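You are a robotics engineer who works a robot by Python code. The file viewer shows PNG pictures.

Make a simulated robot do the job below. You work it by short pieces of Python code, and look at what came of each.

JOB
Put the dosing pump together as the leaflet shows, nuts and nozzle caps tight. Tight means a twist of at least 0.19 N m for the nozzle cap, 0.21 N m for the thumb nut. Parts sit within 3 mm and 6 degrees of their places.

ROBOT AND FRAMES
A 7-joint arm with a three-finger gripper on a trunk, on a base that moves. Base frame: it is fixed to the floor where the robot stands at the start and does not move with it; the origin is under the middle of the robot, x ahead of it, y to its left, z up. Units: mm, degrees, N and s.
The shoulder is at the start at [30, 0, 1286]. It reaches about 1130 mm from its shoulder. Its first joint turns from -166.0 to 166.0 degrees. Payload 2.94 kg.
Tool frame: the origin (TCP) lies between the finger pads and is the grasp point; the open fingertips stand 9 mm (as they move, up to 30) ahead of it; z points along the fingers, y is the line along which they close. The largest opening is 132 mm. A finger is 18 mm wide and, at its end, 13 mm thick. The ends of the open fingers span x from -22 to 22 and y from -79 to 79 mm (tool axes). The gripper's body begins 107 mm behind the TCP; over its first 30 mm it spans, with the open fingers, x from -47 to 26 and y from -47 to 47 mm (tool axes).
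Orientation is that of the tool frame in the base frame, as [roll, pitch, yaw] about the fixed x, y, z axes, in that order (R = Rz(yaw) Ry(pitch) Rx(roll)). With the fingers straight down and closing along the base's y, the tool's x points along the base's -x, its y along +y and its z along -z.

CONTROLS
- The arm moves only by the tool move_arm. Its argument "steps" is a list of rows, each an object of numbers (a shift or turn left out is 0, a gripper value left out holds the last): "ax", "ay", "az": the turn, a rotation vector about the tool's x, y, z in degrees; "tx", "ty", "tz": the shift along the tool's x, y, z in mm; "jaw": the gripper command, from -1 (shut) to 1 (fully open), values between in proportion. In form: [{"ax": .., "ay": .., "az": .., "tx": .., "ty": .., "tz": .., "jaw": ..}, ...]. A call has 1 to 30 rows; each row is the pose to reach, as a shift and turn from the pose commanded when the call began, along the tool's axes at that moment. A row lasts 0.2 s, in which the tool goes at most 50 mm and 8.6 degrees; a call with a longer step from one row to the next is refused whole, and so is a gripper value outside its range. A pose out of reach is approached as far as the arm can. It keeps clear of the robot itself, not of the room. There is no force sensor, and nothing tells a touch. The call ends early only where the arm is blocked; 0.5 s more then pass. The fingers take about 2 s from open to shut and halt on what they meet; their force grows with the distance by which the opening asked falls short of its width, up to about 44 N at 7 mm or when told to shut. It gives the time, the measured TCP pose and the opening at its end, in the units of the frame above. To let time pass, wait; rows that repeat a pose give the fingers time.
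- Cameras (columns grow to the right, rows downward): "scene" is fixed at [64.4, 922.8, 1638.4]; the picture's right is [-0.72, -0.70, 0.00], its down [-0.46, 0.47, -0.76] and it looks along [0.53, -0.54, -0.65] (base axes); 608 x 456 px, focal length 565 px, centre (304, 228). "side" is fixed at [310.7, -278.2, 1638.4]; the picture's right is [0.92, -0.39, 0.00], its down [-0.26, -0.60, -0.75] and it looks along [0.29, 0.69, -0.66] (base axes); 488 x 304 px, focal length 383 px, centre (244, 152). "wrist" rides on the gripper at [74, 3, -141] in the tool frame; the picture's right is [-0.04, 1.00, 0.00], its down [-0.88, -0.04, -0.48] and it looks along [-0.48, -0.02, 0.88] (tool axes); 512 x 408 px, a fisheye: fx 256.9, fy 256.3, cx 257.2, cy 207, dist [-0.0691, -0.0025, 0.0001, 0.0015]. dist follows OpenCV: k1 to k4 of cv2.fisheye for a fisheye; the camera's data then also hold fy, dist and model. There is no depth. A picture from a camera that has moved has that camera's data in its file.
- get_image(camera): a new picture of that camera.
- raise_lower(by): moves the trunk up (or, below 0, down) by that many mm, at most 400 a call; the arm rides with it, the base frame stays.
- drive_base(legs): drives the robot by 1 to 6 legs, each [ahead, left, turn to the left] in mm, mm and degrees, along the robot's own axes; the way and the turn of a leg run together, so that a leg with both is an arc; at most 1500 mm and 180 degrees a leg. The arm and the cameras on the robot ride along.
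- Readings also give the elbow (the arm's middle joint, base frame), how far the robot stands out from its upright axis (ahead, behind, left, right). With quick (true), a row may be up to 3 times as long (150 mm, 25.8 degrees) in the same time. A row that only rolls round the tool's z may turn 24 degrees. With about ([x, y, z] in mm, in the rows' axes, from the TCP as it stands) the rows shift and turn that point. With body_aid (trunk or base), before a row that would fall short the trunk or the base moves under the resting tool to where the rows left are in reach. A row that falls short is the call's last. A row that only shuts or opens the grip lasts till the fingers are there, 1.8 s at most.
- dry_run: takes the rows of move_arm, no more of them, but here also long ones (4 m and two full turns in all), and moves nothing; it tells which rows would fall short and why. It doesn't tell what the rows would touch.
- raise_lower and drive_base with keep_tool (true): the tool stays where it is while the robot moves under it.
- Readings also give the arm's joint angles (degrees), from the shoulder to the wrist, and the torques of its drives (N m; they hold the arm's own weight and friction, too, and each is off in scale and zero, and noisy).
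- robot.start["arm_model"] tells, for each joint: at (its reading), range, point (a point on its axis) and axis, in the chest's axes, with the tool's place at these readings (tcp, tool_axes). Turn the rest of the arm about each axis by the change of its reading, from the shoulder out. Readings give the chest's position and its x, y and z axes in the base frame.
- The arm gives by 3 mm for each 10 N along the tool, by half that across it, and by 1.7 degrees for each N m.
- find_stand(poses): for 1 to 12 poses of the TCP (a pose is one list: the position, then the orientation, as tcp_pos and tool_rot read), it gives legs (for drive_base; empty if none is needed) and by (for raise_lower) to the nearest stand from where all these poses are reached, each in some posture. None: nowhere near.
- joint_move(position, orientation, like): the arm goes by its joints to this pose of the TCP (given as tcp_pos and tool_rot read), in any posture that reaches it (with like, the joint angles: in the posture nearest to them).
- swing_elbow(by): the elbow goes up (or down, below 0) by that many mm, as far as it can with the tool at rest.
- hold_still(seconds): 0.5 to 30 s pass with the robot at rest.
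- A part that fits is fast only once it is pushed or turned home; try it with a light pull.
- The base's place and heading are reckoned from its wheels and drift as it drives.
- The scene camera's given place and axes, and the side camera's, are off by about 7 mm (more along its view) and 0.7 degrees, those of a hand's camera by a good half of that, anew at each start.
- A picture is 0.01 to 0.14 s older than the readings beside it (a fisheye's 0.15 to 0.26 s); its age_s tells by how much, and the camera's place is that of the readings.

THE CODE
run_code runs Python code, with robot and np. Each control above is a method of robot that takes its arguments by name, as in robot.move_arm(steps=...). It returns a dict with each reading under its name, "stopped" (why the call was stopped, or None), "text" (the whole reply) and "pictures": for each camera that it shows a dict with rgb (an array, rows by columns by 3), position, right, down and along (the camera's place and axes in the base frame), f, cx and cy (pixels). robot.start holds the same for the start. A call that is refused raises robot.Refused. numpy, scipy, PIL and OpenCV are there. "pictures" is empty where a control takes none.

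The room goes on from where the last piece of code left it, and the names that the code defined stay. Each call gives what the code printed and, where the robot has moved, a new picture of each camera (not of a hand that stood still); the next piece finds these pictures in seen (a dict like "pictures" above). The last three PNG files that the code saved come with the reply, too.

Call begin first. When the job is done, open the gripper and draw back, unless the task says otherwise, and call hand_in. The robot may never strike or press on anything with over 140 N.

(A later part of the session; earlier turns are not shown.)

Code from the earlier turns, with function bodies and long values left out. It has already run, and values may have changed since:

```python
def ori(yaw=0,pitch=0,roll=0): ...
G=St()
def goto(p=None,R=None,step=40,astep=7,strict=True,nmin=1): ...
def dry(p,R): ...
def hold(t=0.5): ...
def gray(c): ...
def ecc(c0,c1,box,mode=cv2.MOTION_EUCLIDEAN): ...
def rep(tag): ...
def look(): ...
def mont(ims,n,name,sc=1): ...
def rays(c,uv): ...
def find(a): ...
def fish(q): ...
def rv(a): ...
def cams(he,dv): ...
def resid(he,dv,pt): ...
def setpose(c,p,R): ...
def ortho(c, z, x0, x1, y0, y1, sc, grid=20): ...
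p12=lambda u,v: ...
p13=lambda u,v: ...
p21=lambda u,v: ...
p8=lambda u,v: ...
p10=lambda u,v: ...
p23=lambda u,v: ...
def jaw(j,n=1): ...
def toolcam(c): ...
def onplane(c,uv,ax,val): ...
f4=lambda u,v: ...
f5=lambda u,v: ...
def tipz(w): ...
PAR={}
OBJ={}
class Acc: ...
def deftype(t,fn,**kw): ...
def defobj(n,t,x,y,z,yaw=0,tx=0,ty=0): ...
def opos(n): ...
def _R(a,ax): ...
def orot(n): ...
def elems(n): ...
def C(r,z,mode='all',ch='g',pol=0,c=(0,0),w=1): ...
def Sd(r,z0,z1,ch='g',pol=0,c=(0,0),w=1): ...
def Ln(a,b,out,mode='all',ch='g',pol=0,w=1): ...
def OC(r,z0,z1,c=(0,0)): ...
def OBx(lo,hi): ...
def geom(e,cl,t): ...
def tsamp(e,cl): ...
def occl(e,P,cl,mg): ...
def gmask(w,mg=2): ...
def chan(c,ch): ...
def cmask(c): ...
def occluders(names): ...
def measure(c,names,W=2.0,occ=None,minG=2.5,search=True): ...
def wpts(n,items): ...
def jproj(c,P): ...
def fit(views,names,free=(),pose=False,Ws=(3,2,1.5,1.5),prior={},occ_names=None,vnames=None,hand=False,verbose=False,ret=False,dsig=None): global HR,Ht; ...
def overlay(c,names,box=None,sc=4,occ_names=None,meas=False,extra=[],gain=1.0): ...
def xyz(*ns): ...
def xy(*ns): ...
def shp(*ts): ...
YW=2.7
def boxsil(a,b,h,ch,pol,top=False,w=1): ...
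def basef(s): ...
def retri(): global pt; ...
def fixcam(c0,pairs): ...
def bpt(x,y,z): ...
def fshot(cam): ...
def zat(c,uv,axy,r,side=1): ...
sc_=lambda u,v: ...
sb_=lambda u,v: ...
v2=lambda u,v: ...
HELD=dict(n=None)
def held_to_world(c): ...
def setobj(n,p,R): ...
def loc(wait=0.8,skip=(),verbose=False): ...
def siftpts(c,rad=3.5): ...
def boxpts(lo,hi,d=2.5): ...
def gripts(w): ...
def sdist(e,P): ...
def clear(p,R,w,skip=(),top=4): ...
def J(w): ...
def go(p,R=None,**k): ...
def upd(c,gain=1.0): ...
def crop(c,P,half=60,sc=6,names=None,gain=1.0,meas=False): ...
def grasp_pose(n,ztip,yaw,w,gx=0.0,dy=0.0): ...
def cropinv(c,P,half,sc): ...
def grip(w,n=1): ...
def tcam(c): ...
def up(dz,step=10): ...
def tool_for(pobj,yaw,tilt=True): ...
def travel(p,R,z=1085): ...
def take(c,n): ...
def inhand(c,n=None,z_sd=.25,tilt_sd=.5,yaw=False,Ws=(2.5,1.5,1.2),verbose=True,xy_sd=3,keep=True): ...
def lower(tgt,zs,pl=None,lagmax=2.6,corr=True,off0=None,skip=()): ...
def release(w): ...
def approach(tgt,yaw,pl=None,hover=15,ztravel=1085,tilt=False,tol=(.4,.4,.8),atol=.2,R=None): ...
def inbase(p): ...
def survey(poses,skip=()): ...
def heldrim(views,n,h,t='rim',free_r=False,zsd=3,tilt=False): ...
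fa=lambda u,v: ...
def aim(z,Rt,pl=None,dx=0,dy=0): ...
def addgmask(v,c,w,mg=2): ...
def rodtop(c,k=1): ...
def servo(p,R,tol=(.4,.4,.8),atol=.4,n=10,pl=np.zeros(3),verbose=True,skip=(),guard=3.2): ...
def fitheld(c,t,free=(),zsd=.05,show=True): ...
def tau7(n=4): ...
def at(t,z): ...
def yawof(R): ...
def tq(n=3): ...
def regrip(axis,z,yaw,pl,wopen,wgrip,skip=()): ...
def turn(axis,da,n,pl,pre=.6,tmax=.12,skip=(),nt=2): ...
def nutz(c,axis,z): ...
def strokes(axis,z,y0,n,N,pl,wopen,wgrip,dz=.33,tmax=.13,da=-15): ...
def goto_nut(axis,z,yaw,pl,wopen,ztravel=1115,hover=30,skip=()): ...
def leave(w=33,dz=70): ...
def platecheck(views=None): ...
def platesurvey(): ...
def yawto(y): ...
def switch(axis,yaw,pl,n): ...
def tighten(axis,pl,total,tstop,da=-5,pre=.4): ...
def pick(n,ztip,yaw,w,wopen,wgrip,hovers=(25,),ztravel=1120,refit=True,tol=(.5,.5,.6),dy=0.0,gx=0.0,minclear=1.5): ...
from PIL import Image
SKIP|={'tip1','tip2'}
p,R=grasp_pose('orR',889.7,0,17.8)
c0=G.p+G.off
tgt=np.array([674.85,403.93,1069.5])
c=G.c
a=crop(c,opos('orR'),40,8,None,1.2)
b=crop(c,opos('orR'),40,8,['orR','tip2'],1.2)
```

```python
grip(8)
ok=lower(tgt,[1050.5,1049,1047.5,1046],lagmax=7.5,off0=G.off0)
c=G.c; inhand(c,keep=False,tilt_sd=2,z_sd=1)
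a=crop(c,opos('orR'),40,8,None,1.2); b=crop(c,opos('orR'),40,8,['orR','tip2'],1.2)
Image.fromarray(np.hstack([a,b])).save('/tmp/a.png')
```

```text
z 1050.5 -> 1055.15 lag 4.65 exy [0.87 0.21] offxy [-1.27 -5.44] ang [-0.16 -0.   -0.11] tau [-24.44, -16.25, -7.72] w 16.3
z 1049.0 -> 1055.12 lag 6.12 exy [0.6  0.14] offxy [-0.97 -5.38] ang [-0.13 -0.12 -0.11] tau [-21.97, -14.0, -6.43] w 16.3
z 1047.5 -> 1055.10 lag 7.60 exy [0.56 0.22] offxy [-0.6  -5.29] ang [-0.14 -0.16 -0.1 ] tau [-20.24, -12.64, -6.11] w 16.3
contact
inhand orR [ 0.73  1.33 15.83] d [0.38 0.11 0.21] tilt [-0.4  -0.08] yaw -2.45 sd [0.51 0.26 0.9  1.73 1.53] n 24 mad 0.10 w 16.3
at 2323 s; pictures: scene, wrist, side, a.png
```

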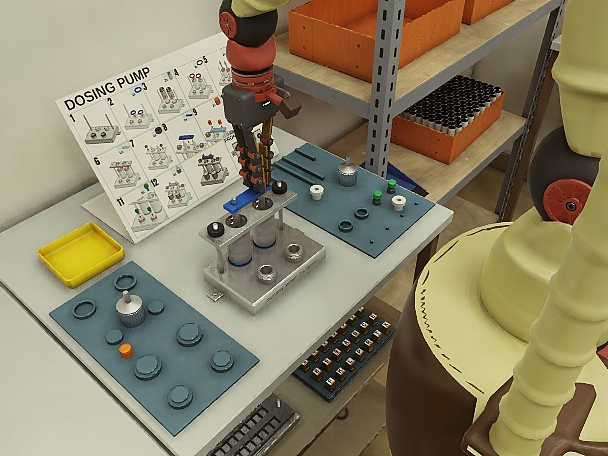

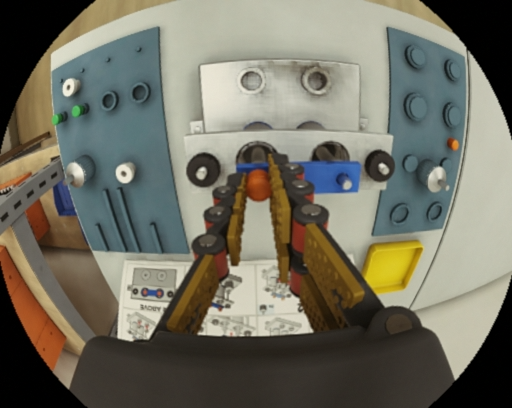

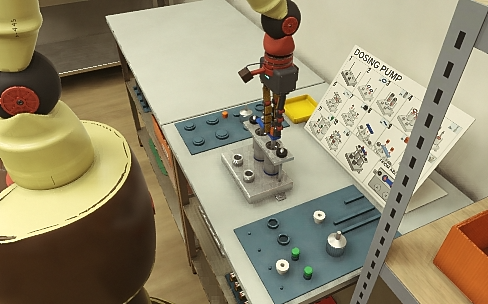

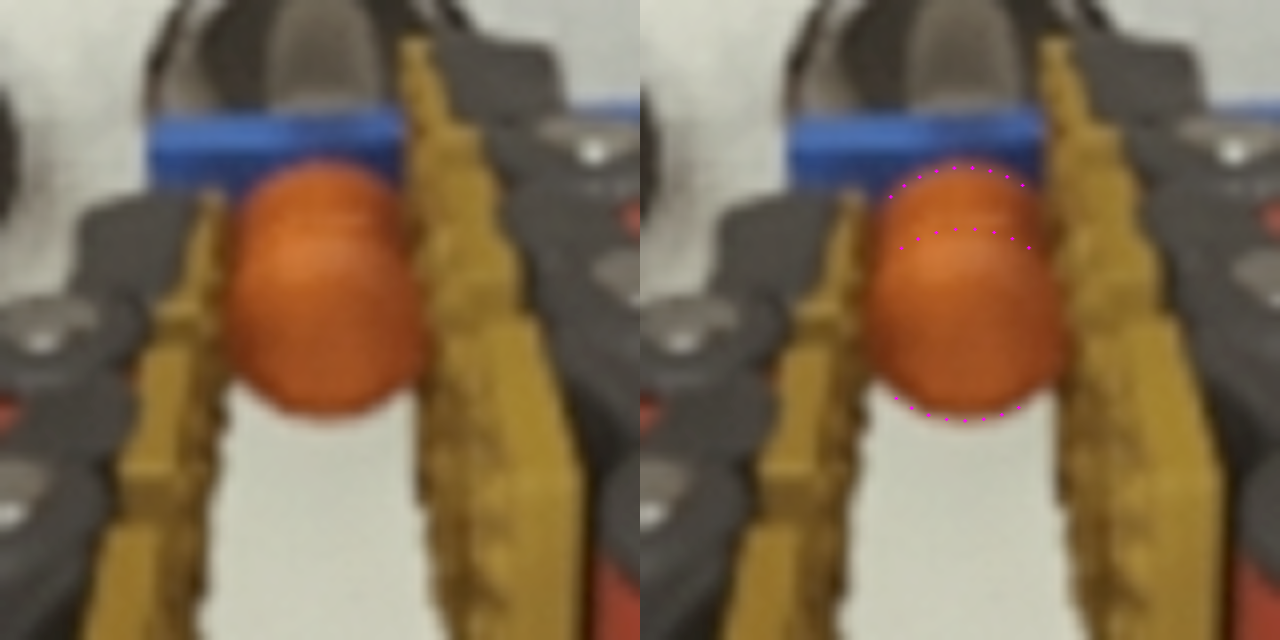

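```python
def probe(zs,tgt,n,free_xy=None,pl=None):
    pl=HELD['p'] if pl is None else pl; out=[]
    for z in zs:
        c=G.c; p=G.p.copy(); p[2]=z-G.off0-(c['R']@pl)[2]
        e=c['P']+c['R']@pl-tgt; p[:2]-=.7*e[:2]*(np.abs(e[:2])>.15)
        goto(p,step=3); c=loc(); q=c['P']+c['R']@pl; out.append(c)
        print('z %.1f -> %.2f lag %.2f'%(z,q[2],q[2]-z),'exy',q[:2]-tgt[:2],'offxy',(c['P']-G.p)[:2],'tau',c['tau'][1:4],'w',c['w'])
    return out
# unload first, along the way we came
goto(G.p+[2.0,0.3,5.5],step=3); c=loc()
O=probe([1054.7,1056.5,1058.2],tgt,'orR')
for c in O:
    o={k:PAR[k] for k in PAR if k.startswith('yoke:')}
    fit([c],['yoke'],['yoke:z','yoke:tx'],prior={'yoke:tx':(0,3)},occ_names=['yoke'],verbose=1); PAR.update(o)
ims=[crop(c,np.array([673.5,425,1040]),55,5,None,1.2) for c in O]
mont(ims,3,'/tmp/a.png')
```

```text
z 1054.7 -> 1055.68 lag 0.98 exy [-0.12  0.56] offxy [-2.98 -5.02] tau [-28.31, -18.97, -8.98] w 16.3
z 1056.5 -> 1055.89 lag -0.61 exy [-0.41  0.21] offxy [-3.24 -5.  ] tau [-30.19, -21.27, -10.92] w 16.3
z 1058.2 -> 1057.69 lag -0.51 exy [-0.57 -0.28] offxy [-3.69 -5.34] tau [-30.24, -20.88, -10.71] w 16.3
yoke    z=1039.49(0.28) tx=-1.56(0.48) n 42 mad 0.38 
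yoke    z=1038.86(0.29) tx=-0.85(0.50) n 38 mad 0.38 
yoke    z=1039.89(0.32) tx=-2.07(0.56) n 41 mad 0.44
at 2328 s; pictures: scene, wrist, side, a.png
```

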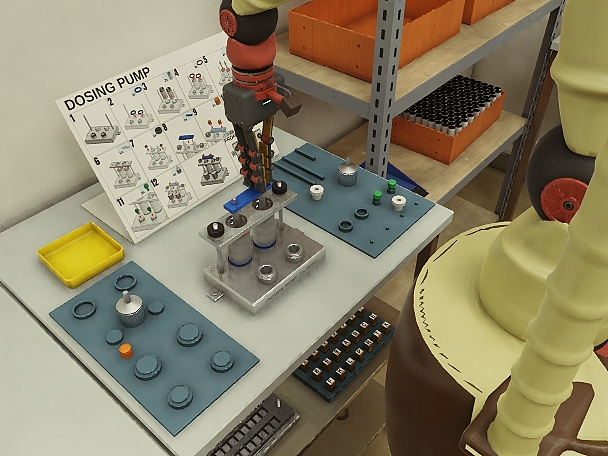

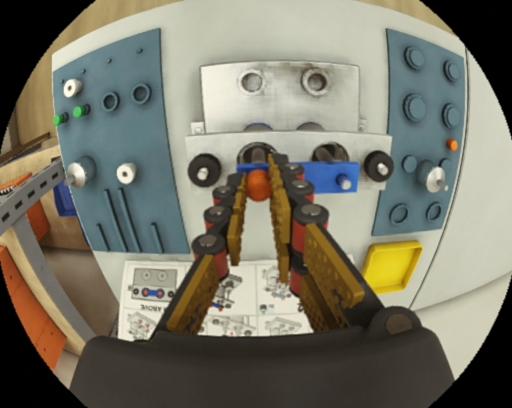

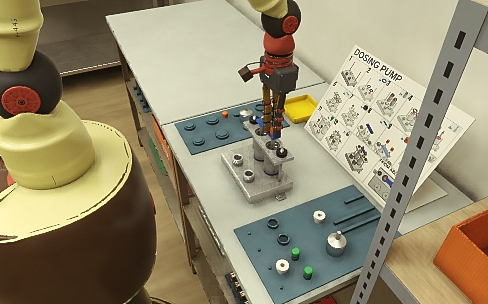

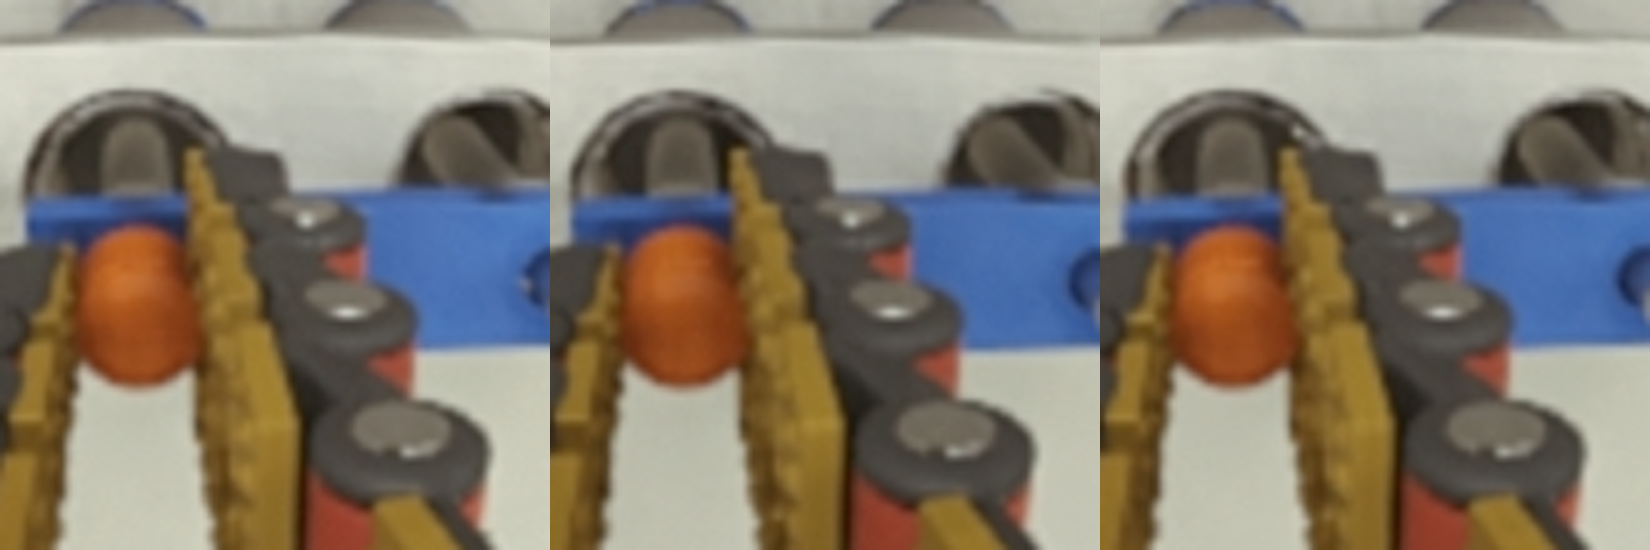

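```python
s0=fshot('scene'); 
O2=probe([1060,1061.5],tgt,'orR')
s1=fshot('scene'); d1=fshot('side')
for c in O2:
    o={k:PAR[k] for k in PAR if k.startswith('yoke:')}
    fit([c],['yoke'],['yoke:z','yoke:tx'],prior={'yoke:tx':(0,5)},occ_names=['yoke'],verbose=1); PAR.update(o)
ims=[crop(c,np.array([673.5,435,1040]),70,4,None,1.2) for c in [O[0],O2[-1]]]+[crop(s,np.array([673.5,435,1040]),35,8,None,1.2) for s in [s0,s1]]
mont(ims,2,'/tmp/a.png')
```

```text
z 1060.0 -> 1060.22 lag 0.22 exy [-0.05  0.21] offxy [-3.55 -5.05] tau [-30.58, -21.54, -10.83] w 16.3
z 1061.5 -> 1061.79 lag 0.29 exy [-0.35 -0.24] offxy [-3.85 -5.34] tau [-30.26, -21.25, -11.09] w 16.3
yoke    z=1036.34(0.42) tx=3.83(0.68) n 27 mad 0.79 
yoke    z=1037.35(0.39) tx=3.29(0.62) n 23 mad 0.78
at 2330 s; pictures: scene, wrist, side, a.png
```

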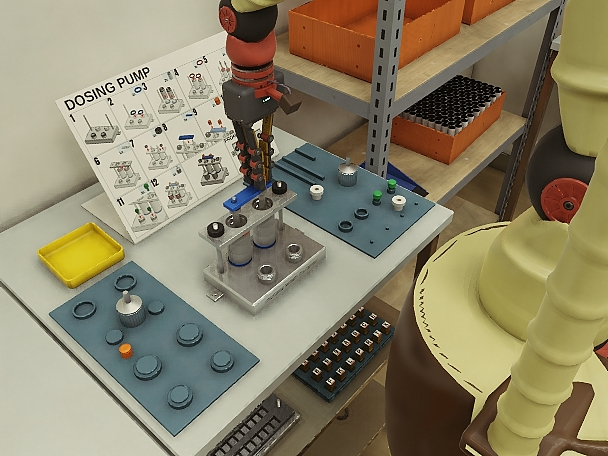

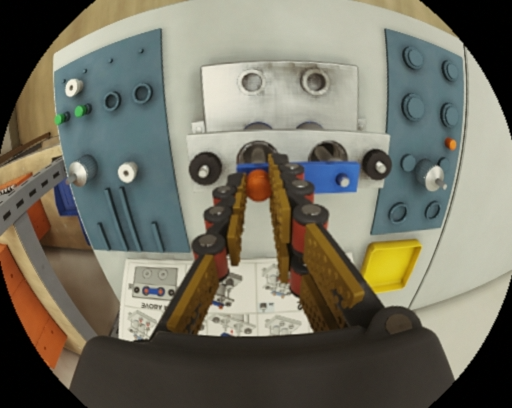

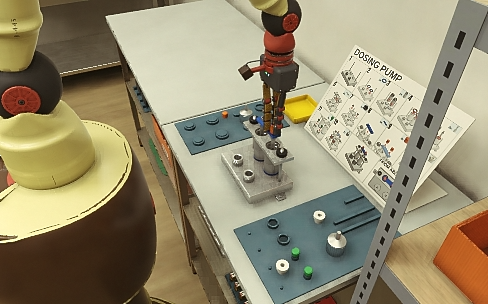

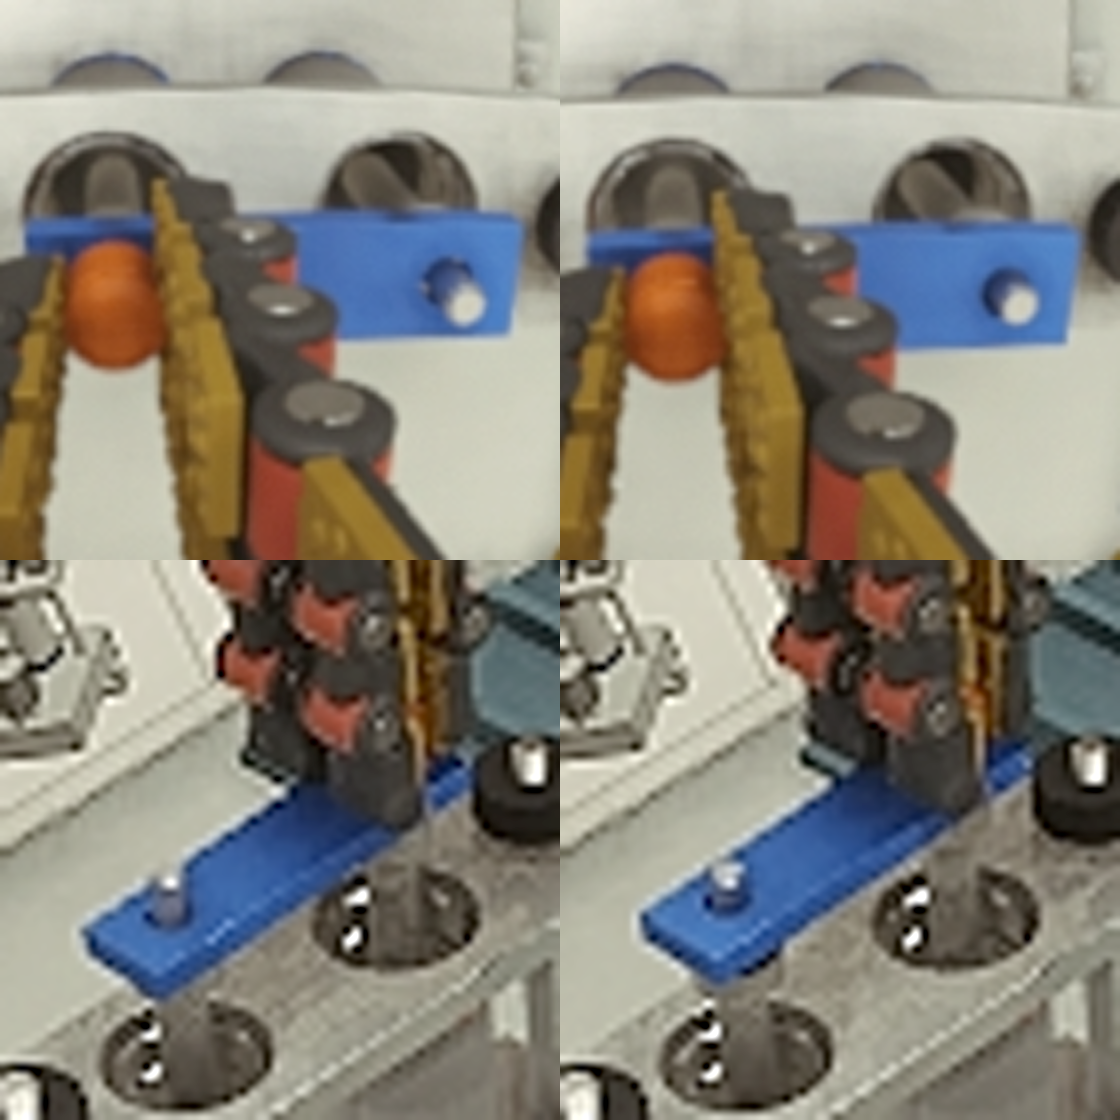

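```python
O3=probe([1059,1056.5,1054.5,1052.5,1050.5],tgt,'orR')
goto(G.p+[0.8,0,3.5],step=3); c=loc(); print((c['P']+c['R']@HELD['p']))
release(30); up(15,5); up(40,20); c=loc(); upd(c)
print(opos('orR'))
fit([c],['yoke'],xyz('yoke')+['yoke:yaw','yoke:tx'],prior={'yoke:tx':(0,1),'yoke:z':(1038.3,.5)},occ_names=list(OBJ),verbose=1)
s1=fshot('scene')
mont([crop(c,np.array([673.5,435,1040]),70,4,None,1.2),crop(s1,np.array([673.5,435,1040]),35,8,None,1.2)],2,'/tmp/a.png')
```

```text
z 1059.0 -> 1059.94 lag 0.94 exy [0.11 0.14] offxy [-3.63 -5.14] tau [-30.9, -21.5, -11.09] w 16.3
z 1056.5 -> 1057.18 lag 0.68 exy [-0.6   0.38] offxy [-4.37 -4.88] tau [-30.57, -20.62, -10.11] w 16.3
z 1054.5 -> 1055.69 lag 1.19 exy [-0.74 -0.02] offxy [-4.93 -5.03] tau [-29.48, -20.25, -9.88] w 16.3
z 1052.5 -> 1055.71 lag 3.21 exy [ 0.52 -0.21] offxy [-4.14 -5.23] tau [-28.58, -19.37, -10.13] w 16.3
z 1050.5 -> 1055.61 lag 5.11 exy [0.34 0.08] offxy [-3.98 -5.07] tau [-25.73, -17.88, -9.08] w 16.3
[ 675.81  403.9  1055.73]
[ 675.81  403.9  1055.73]
yoke    x=674.95(0.17) y=435.57(0.23) z=1038.07(0.45) yaw=2.36(0.36) tx=-0.32(0.87) n 31 mad 0.24
at 2342 s; pictures: scene, wrist, side, a.png
```

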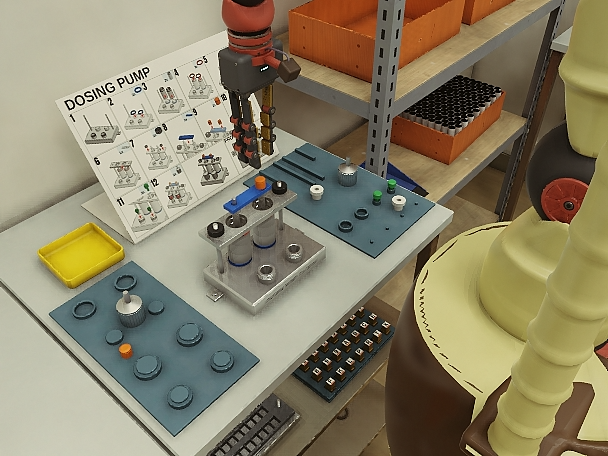

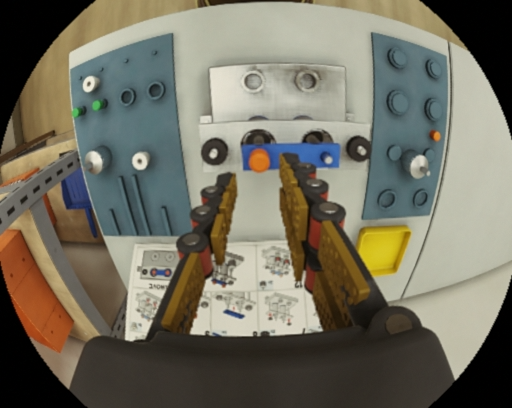

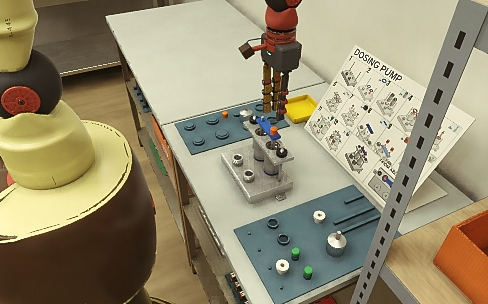

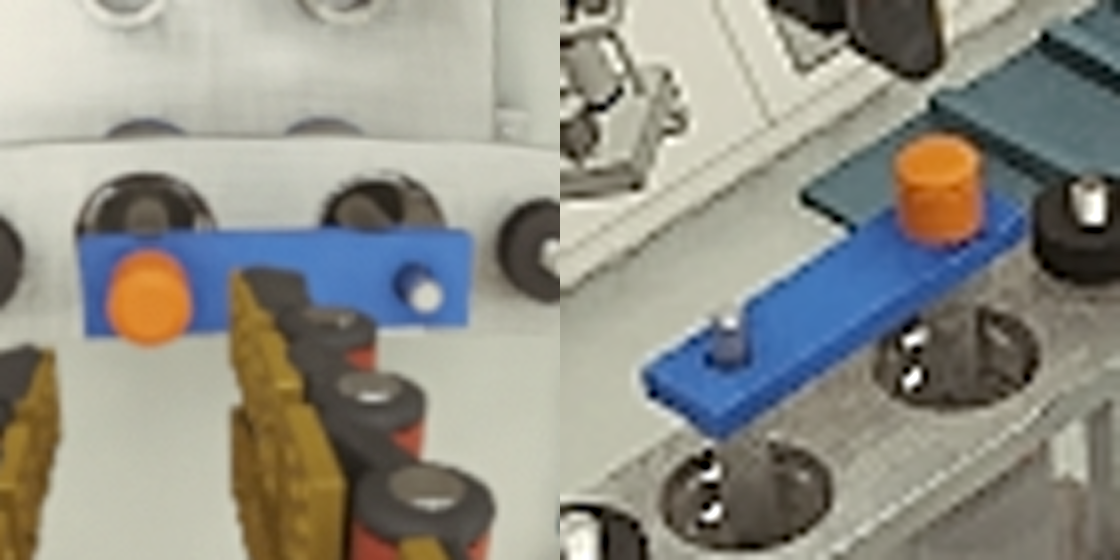

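```python
t1=opos('tip1')
V=survey([([t1[0]+12,t1[1],1108],0),([t1[0]+8,t1[1]-8,1108],-55),([t1[0]+8,t1[1]+8,1108],55)])
pr={'tip1:z':(1051.9,.3)}
fit(V,['tip1'],xyz('tip1'),prior=pr,occ_names=['tip1','orR'],verbose=2,Ws=(2,1.5,1.2)); print(inbase(opos('tip1')))
fit(V,['orR'],xyz('orR'),occ_names=['orR'],verbose=2); print(inbase(opos('orR')))
fit(V,['yoke'],xyz('yoke')+['yoke:yaw','yoke:tx'],prior={'yoke:tx':(0,1),'yoke:z':(1038.3,.5)},occ_names=list(OBJ),verbose=1); print(inbase(opos('yoke')))
mont([crop(v,opos('tip1'),16,12,['tip1'],1.0) for v in V],3,'/tmp/b.png')
yawto(0)
c=pick('orL',889.7,0,17.8,30,11.5,hovers=(22,),ztravel=1130)
inhand(c,keep=False); SKIP.add('orL')
up(20,5); c=loc(); inhand(c,tilt_sd=1)
a=crop(c,opos('orL'),40,8,None,1.2); b=crop(c,opos('orL'),40,8,['orL'],1.2)
Image.fromarray(np.hstack([a,b])).save('/tmp/a.png')
```

```text
tip1    x=672.92(0.15) y=467.01(0.16) z=1051.95(0.28) n 34 mad 0.32 [0:24 -0.20 0.28] [1:10 -0.46 0.46]
[  1.09  31.35 140.95]
orR     x=675.37(0.17) y=404.20(0.13) z=1055.26(0.52) n 80 mad 0.12 [0:37 +0.01 0.13] [1:16 -0.00 0.08] [2:12 -0.00 0.07] [3:15 +0.22 0.22]
[  0.66 -31.5  144.25]
yoke    x=674.64(0.10) y=435.32(0.18) z=1037.52(0.35) yaw=2.92(0.21) tx=-0.80(0.73) n 104 mad 0.31 
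[  1.36  -0.39 126.51]
clear [(3.4, 'mats'), (10.5, 'fixL'), (15.0, 'disc2'), (26.9, 'nozL')]
servo 2 ok e [-0.11 -0.27 -0.05] a [ 0.08 -0.22 -0.09] off [-2.7  -4.94  0.93] sd [0.11 0.07 0.12]
refit [ 0.02 -0.01  0.  ]
servo 3 ok e [-0.44  0.39  0.16] a [-0.13 -0.02 -0.11] off [-3.55 -4.67  1.17] sd [0.11 0.05 0.12]
expected [-0.23  0.6  16.4 ] w 16.3
inhand orL [-0.14  1.32 16.41] d [0.09 0.72 0.  ] tilt [ 0.24 -0.01] yaw -2.60 sd [0.17 0.21 0.25 0.49 0.49] n 33 mad 0.38 w 16.3
inhand orL [-0.08  1.28 16.41] d [0.16 0.68 0.01] tilt [0.27 0.15] yaw -2.60 sd [0.18 0.21 0.25 0.96 0.9 ] n 33 mad 0.24 w 16.3
at 2372 s; pictures: scene, wrist, side, b.png, a.png
```

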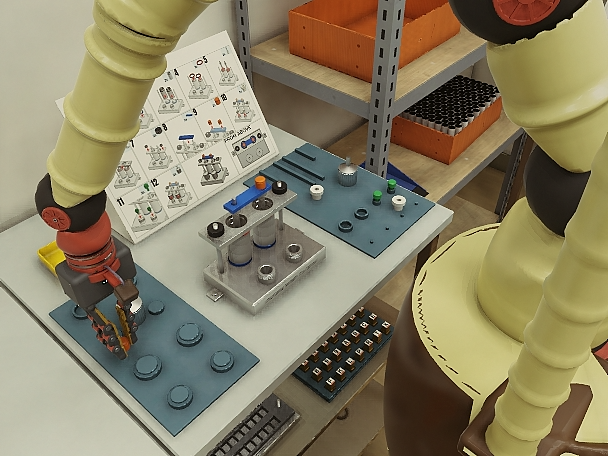

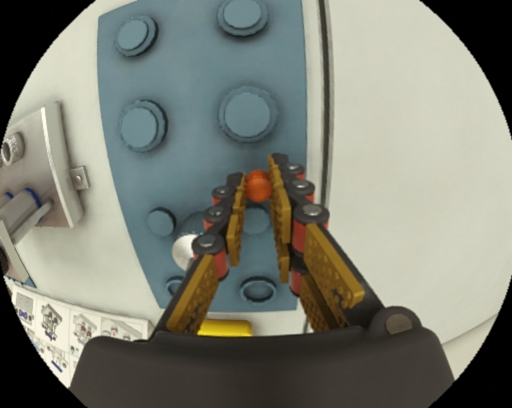

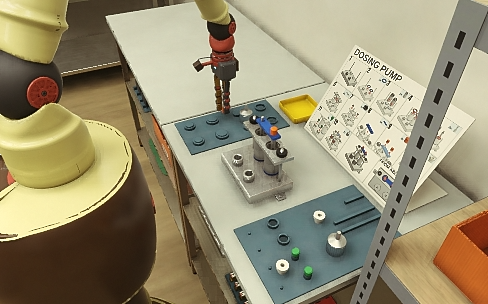

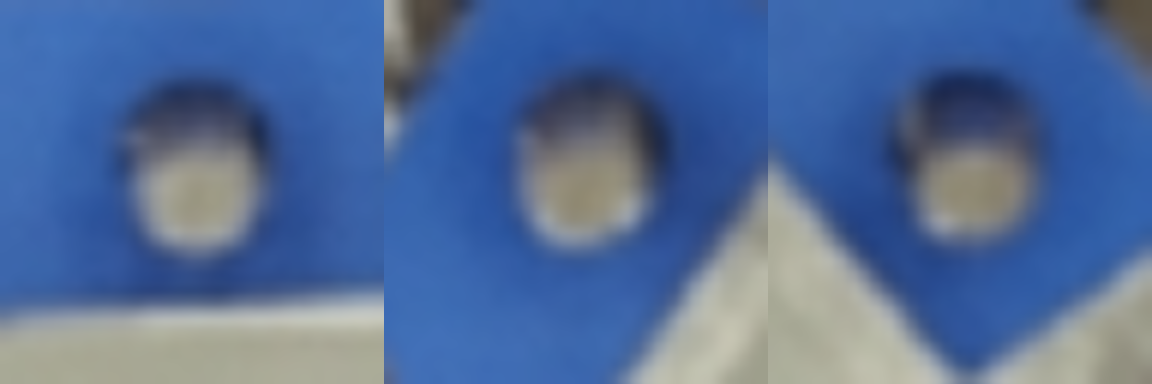

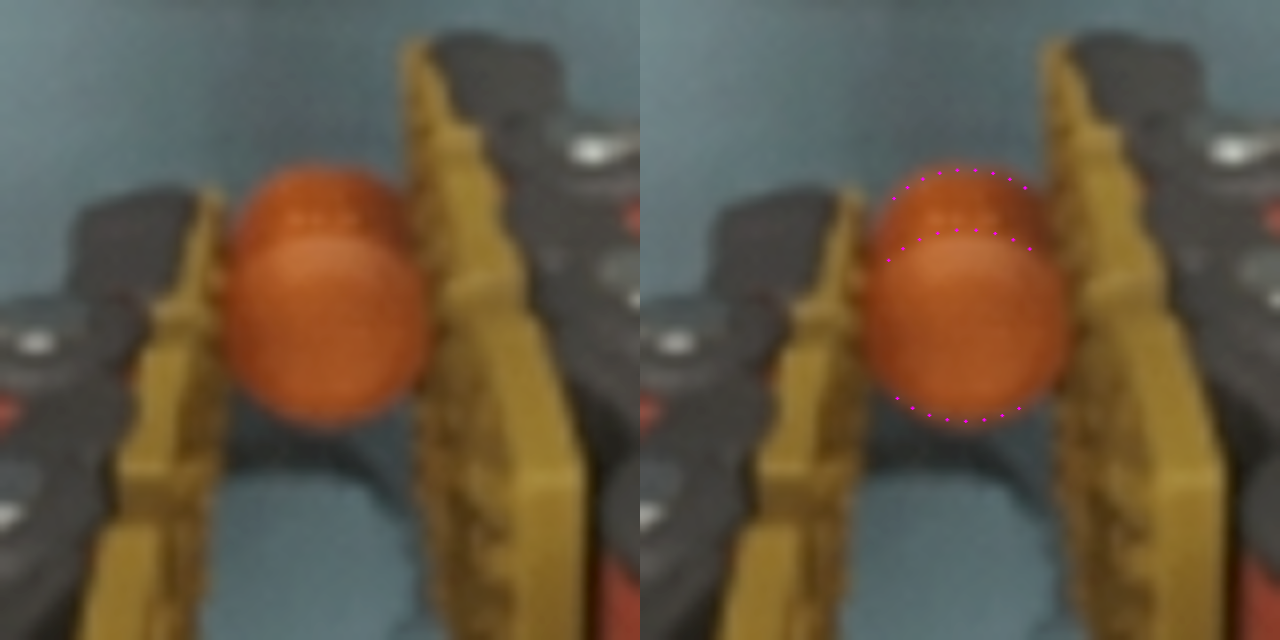

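```python
c0=G.p+G.off; go([c0[0],c0[1],1125],step=30)
tgt=np.array([672.9,467.05,1070.5])
c=approach(tgt,0,hover=15,ztravel=1125,tol=(.3,.3,.8))
ok=lower(tgt,[1068,1066,1064,1062,1060,1058,1056,1054,1052.5],lagmax=2.6)
c=G.c; inhand(c,keep=False,tilt_sd=2,z_sd=1)
a=crop(c,opos('orL'),40,8,None,1.2); b=crop(c,opos('orL'),40,8,['orL'],1.2)
Image.fromarray(np.hstack([a,b])).save('/tmp/a.png')
```

```text
clear [(8.2, 'tip1'), (9.1, 'pis1'), (20.9, 'yoke'), (32.8, 'orR')]
servo 2 ok e [ 0.29 -0.34 -0.37] a [ 0.15  0.23 -0.14] off [-2.68 -3.01  1.3 ] sd [0.08 0.08 0.07]
servo 3 ok e [-0.19  0.23  0.4 ] a [-0.23  0.04 -0.14] off [-3.05 -4.6   1.3 ] sd [0.07 0.07 0.07]
z 1068.0 -> 1068.12 lag 0.12 exy [-0.73 -0.27] offxy [-3.73 -4.94] ang [-0.16  0.01 -0.28] tau [-29.69, -21.0, -11.11] w 16.3
z 1066.0 -> 1066.21 lag 0.21 exy [-0.06  0.24] offxy [-3.57 -4.61] ang [-0.16 -0.   -0.28] tau [-30.15, -20.69, -10.93] w 16.3
z 1064.0 -> 1064.71 lag 0.71 exy [-0.6  -0.41] offxy [-4.11 -5.09] ang [-0.16  0.01 -0.28] tau [-30.95, -20.85, -10.77] w 16.3
z 1062.0 -> 1063.09 lag 1.09 exy [-0.92 -0.7 ] offxy [-4.84 -5.67] ang [-0.16  0.01 -0.28] tau [-29.8, -20.93, -10.78] w 16.3
z 1060.0 -> 1061.42 lag 1.42 exy [0.24 0.34] offxy [-4.33 -5.12] ang [-0.16  0.01 -0.28] tau [-30.54, -20.86, -10.92] w 16.3
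z 1058.0 -> 1059.78 lag 1.78 exy [0.7  0.68] offxy [-3.7  -4.54] ang [-0.15  0.02 -0.28] tau [-30.29, -21.0, -11.04] w 16.3
z 1056.0 -> 1057.50 lag 1.50 exy [0.4  0.28] offxy [-3.51 -4.47] ang [-0.15  0.02 -0.28] tau [-30.68, -20.92, -10.5] w 16.3
z 1054.0 -> 1055.83 lag 1.83 exy [0.79 0.46] offxy [-2.83 -4.06] ang [-0.28  0.07 -0.27] tau [-29.11, -20.21, -10.5] w 16.3
z 1052.5 -> 1055.71 lag 3.21 exy [0.81 0.16] offxy [-2.26 -4.04] ang [-0.28  0.05 -0.28] tau [-26.84, -18.97, -9.61] w 16.3
contact
inhand orL [ 0.42  1.5  16.56] d [0.5  0.22 0.15] tilt [ 0.35 -0.49] yaw -2.60 sd [0.51 0.26 0.9  1.72 1.53] n 27 mad 0.15 w 16.3
at 2396 s; pictures: scene, wrist, side, a.png
```

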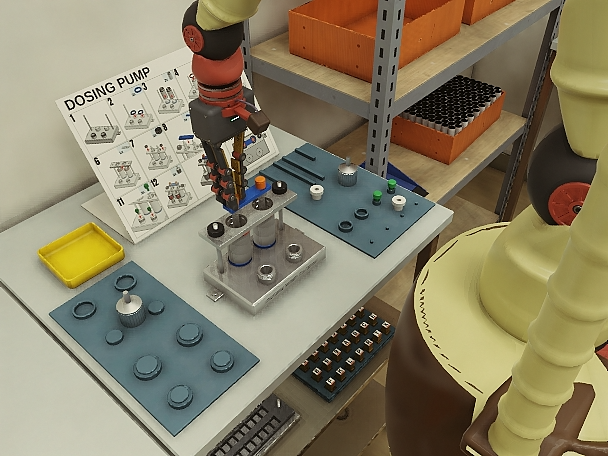

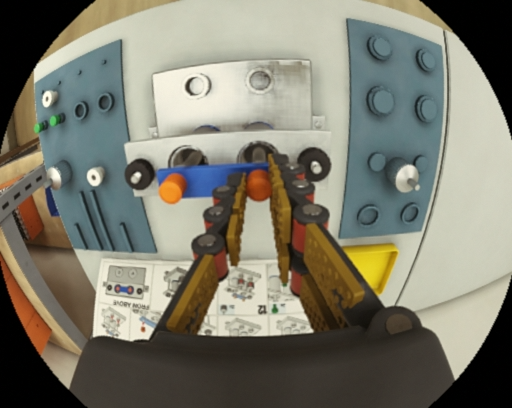

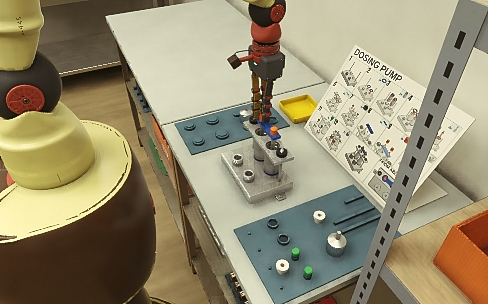

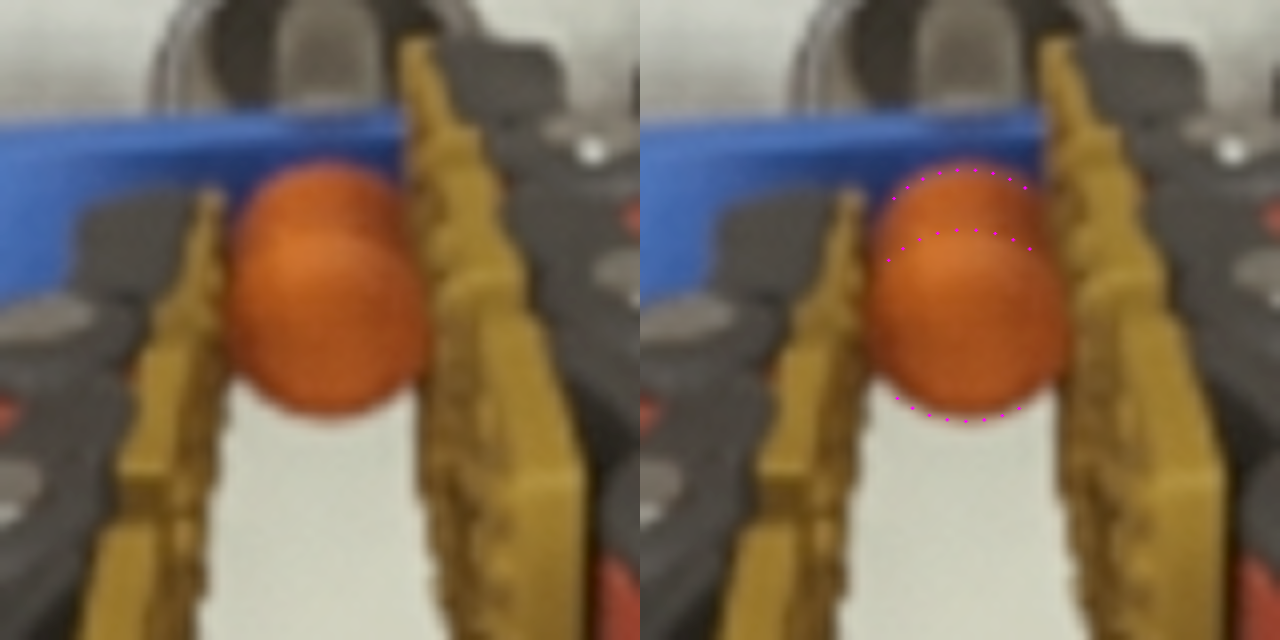

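```python
grip(8)
ok=lower(tgt,[1051,1049.5,1048,1047],lagmax=8,off0=G.off0)
goto(G.p+[1.5,0.3,5.5],step=3); c=loc()
O=probe([1054.5],tgt,'orL'); s0=fshot('scene')
O+=probe([1056.5,1058.5,1059.5],tgt,'orL'); s1=fshot('scene')
for c in [O[0],O[-1]]:
    o={k:PAR[k] for k in PAR if k.startswith('orR:')}
    fit([c],['orR'],['orR:z'],occ_names=['orR'],verbose=1,Ws=(4,3,2,1.5)); PAR.update(o)
ims=[crop(c,np.array([673.5,435,1040]),70,4,None,1.2) for c in [O[0],O[-1]]]+[crop(s,np.array([673.5,435,1040]),35,8,None,1.2) for s in [s0,s1]]
mont(ims,2,'/tmp/a.png')
```

```text
z 1051.0 -> 1055.58 lag 4.57 exy [ 0.36 -0.12] offxy [-2.26 -4.26] ang [-0.1  -0.36 -0.28] tau [-24.0, -15.98, -8.26] w 16.3
z 1049.5 -> 1055.56 lag 6.06 exy [0.63 0.19] offxy [-1.73 -3.93] ang [-0.17 -0.32 -0.28] tau [-22.54, -15.6, -7.9] w 16.3
z 1048.0 -> 1055.56 lag 7.56 exy [0.61 0.05] offxy [-1.32 -3.95] ang [-0.12 -0.37 -0.28] tau [-21.93, -14.27, -7.07] w 16.3
z 1047.0 -> 1055.52 lag 8.52 exy [ 0.71 -0.05] offxy [-0.8  -4.05] ang [-0.09 -0.38 -0.28] tau [-20.39, -13.93, -7.05] w 16.3
contact
z 1054.5 -> 1055.66 lag 1.16 exy [ 0.09 -0.57] offxy [-2.54 -5.55] tau [-27.86, -18.68, -8.77] w 16.3
z 1056.5 -> 1057.15 lag 0.65 exy [-0.63  0.14] offxy [-3.17 -5.23] tau [-30.23, -20.98, -10.16] w 16.3
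z 1058.5 -> 1058.55 lag 0.05 exy [-0.73 -0.51] offxy [-3.71 -5.91] tau [-30.28, -21.2, -10.38] w 16.3
z 1059.5 -> 1059.60 lag 0.10 exy [-0.2  -0.37] offxy [-3.67 -6.13] tau [-30.89, -21.49, -10.75] w 16.3
orR     z=1055.45(0.18) n 52 mad 0.16 
orR     z=1057.71(0.18) n 52 mad 0.17
at 2408 s; pictures: scene, wrist, side, a.png
```

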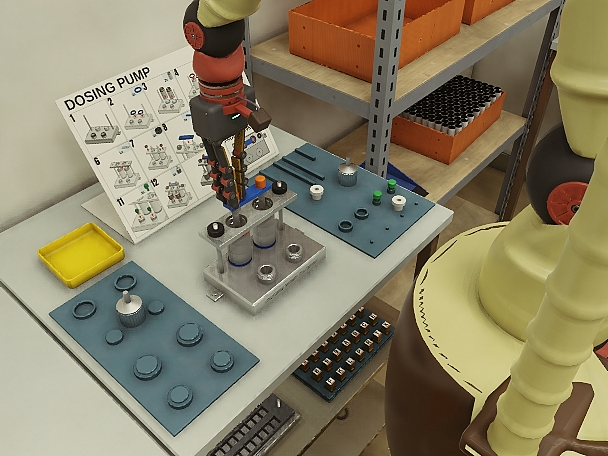

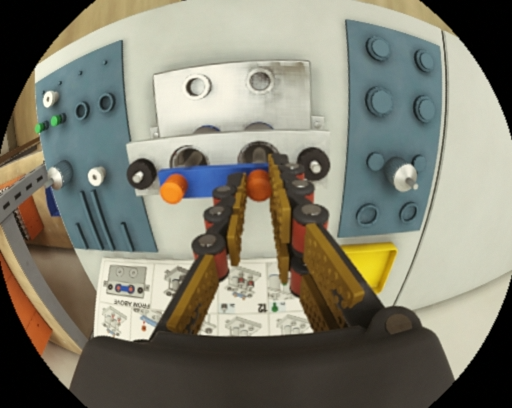

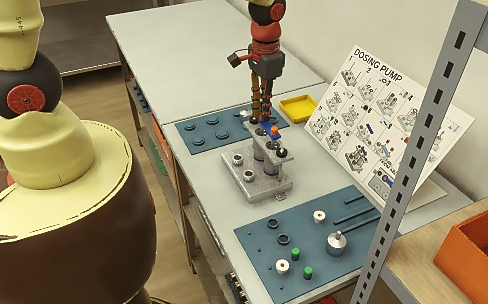

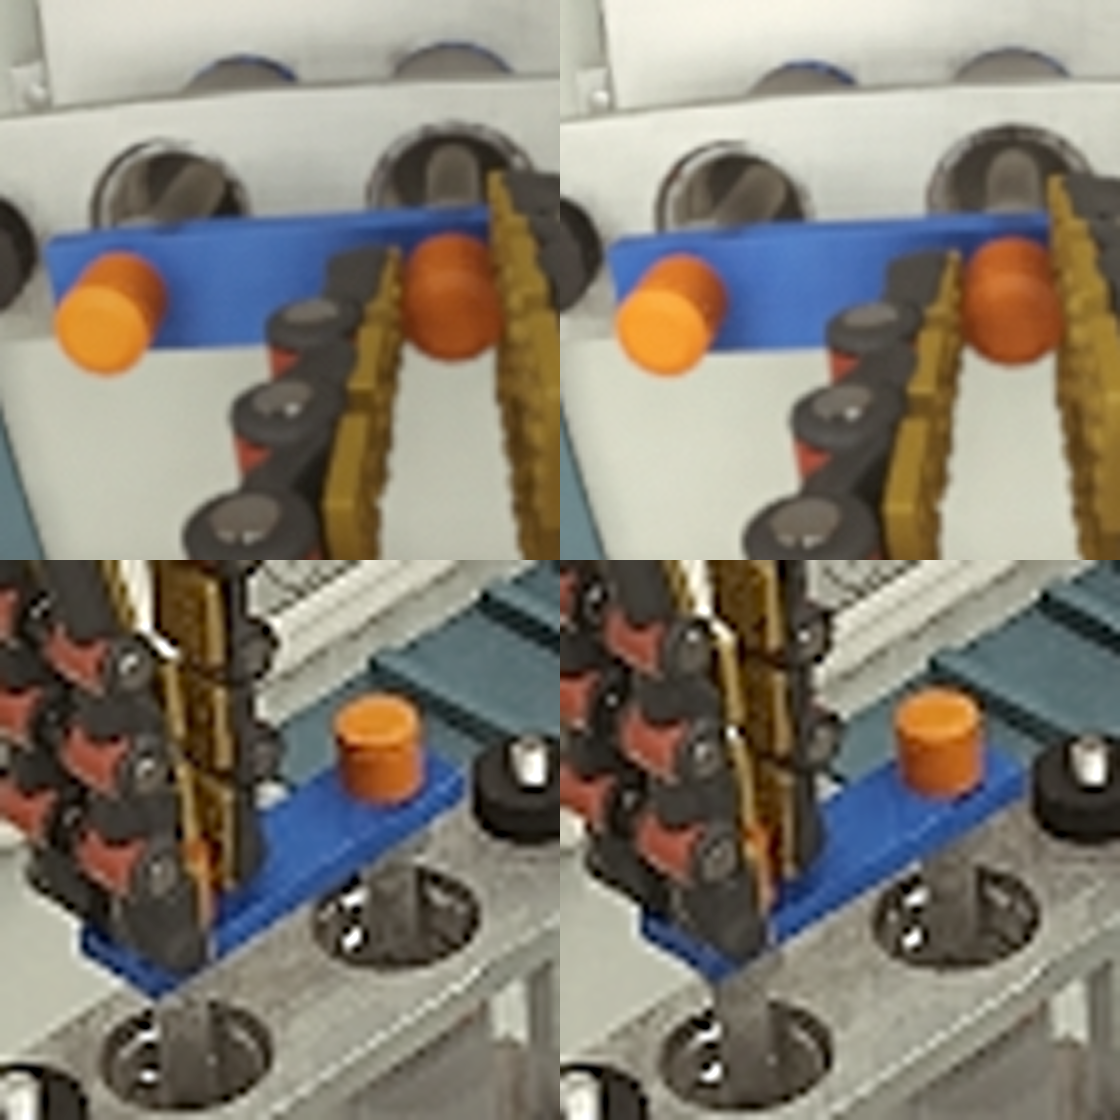

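```python
O3=probe([1057,1054.5,1052.5,1050.5],tgt,'orL')
goto(G.p+[0.6,0,3.5],step=3); c=loc(); print((c['P']+c['R']@HELD['p']))
release(30); up(15,5); up(40,20); c=loc(); upd(c)
ctr=bpt(0,0,0)
V=survey([([ctr[0]+25,ctr[1],1115],0),([ctr[0]+10,ctr[1],1120],-70),([ctr[0]+10,ctr[1],1120],70)])
fit(V,['orR','orL'],xyz('orR')+xyz('orL'),occ_names=['orR','orL'],verbose=1); print(inbase(opos('orR')),inbase(opos('orL')))
fit(V,['yoke'],xyz('yoke')+['yoke:yaw','yoke:tx'],occ_names=list(OBJ),verbose=1); print(inbase(opos('yoke')))
s1=fshot('scene')
mont([crop(v,np.array([673.5,435,1040]),70,4,None,1.2) for v in V]+[crop(s1,np.array([673.5,435,1040]),35,8,None,1.2)],2,'/tmp/a.png')
```

```text
z 1057.0 -> 1057.80 lag 0.80 exy [0.24 0.76] offxy [-3.34 -5.19] tau [-30.55, -21.32, -10.89] w 16.3
z 1054.5 -> 1055.82 lag 1.32 exy [0.63 0.67] offxy [-2.77 -4.76] tau [-29.56, -21.01, -10.56] w 16.3
z 1052.5 -> 1055.70 lag 3.20 exy [0.65 0.35] offxy [-2.33 -4.64] tau [-25.78, -17.57, -8.87] w 16.3
z 1050.5 -> 1055.55 lag 5.05 exy [0.42 0.24] offxy [-2.14 -4.52] tau [-23.57, -15.27, -7.81] w 16.3
[ 673.01  466.74 1055.79]
orR     x=674.68(0.09) y=404.79(0.08) z=1055.72(0.33) n 99 mad 0.15 
orL     x=672.05(0.10) y=467.99(0.09) z=1056.17(0.37) n 86 mad 0.20 
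[ -0.   -30.89 144.71] [  0.27  32.37 145.16]
yoke    x=674.18(0.10) y=436.37(0.25) z=1038.16(0.51) yaw=2.24(0.23) tx=0.00(1.45) n 98 mad 0.30 
[  0.95   0.69 127.16]
at 2428 s; pictures: scene, wrist, side, a.png
```

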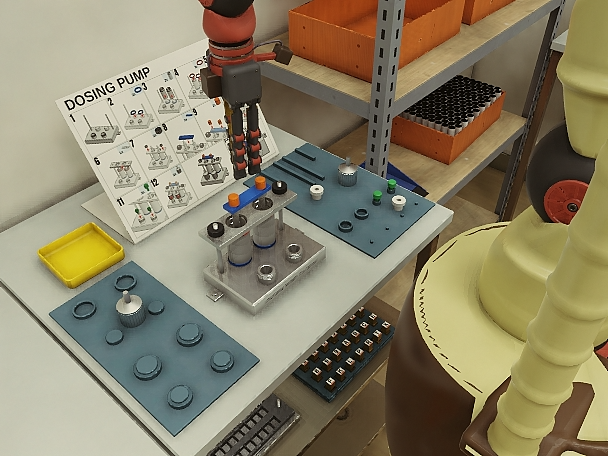

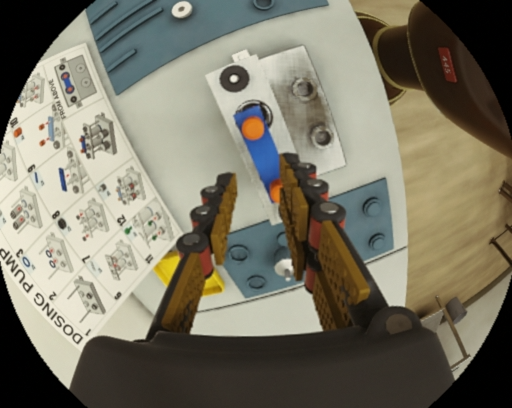

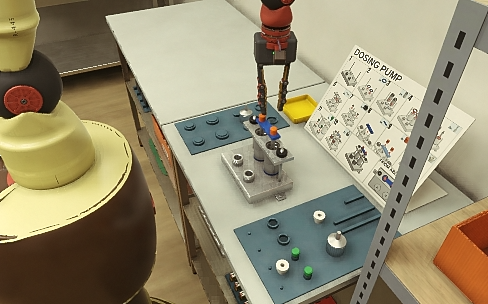

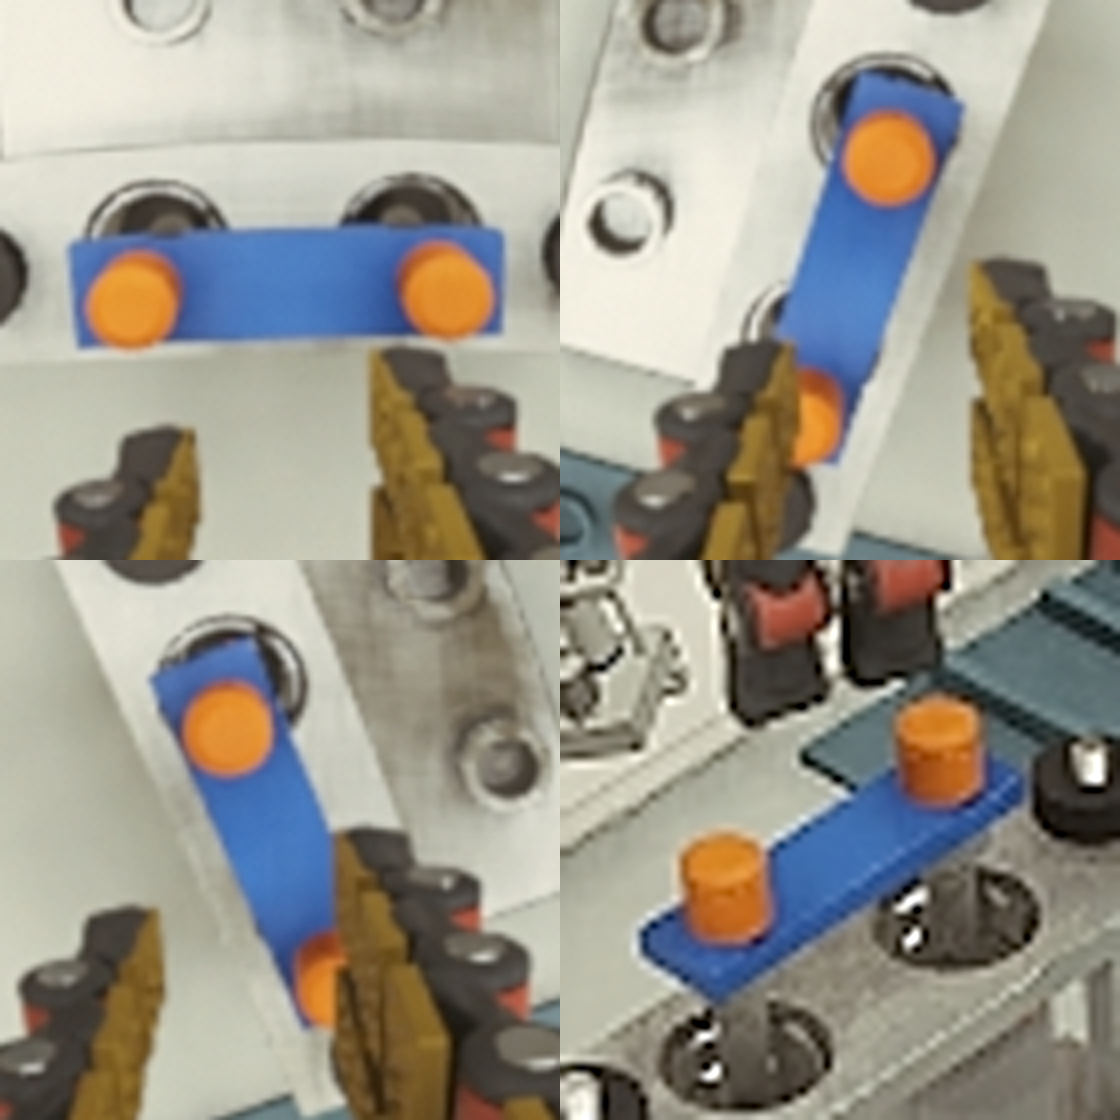

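```python
up(20,20); yawto(0)
go([700,260,1135],ori(YW)); 
V=survey([([745,235,1000],0),([640,205,985],0),([560,150,975],0),([540,160,975],-40)])
for v in V: print(v['sd'][:3])
ims=[]
for v in V:
    for n in ['seat2','seat1','gr1','gr2','nozR']:
        try: ims.append(crop(v,opos(n)-[0,0,12 if n!='nozR' else 30],28,6,None,1.2))
        except Exception as e: ims.append(np.zeros((336,336,3),np.uint8))
ims=[i if i.shape==(336,336,3) else np.zeros((336,336,3),np.uint8) for i in ims]
mont(ims,5,'/tmp/a.png')
```

```text
[0.05 0.07 0.06]
[0.06 0.08 0.06]
[0.1  0.1  0.13]
[0.07 0.13 0.13]
at 2443 s; pictures: scene, wrist, side, a.png
```

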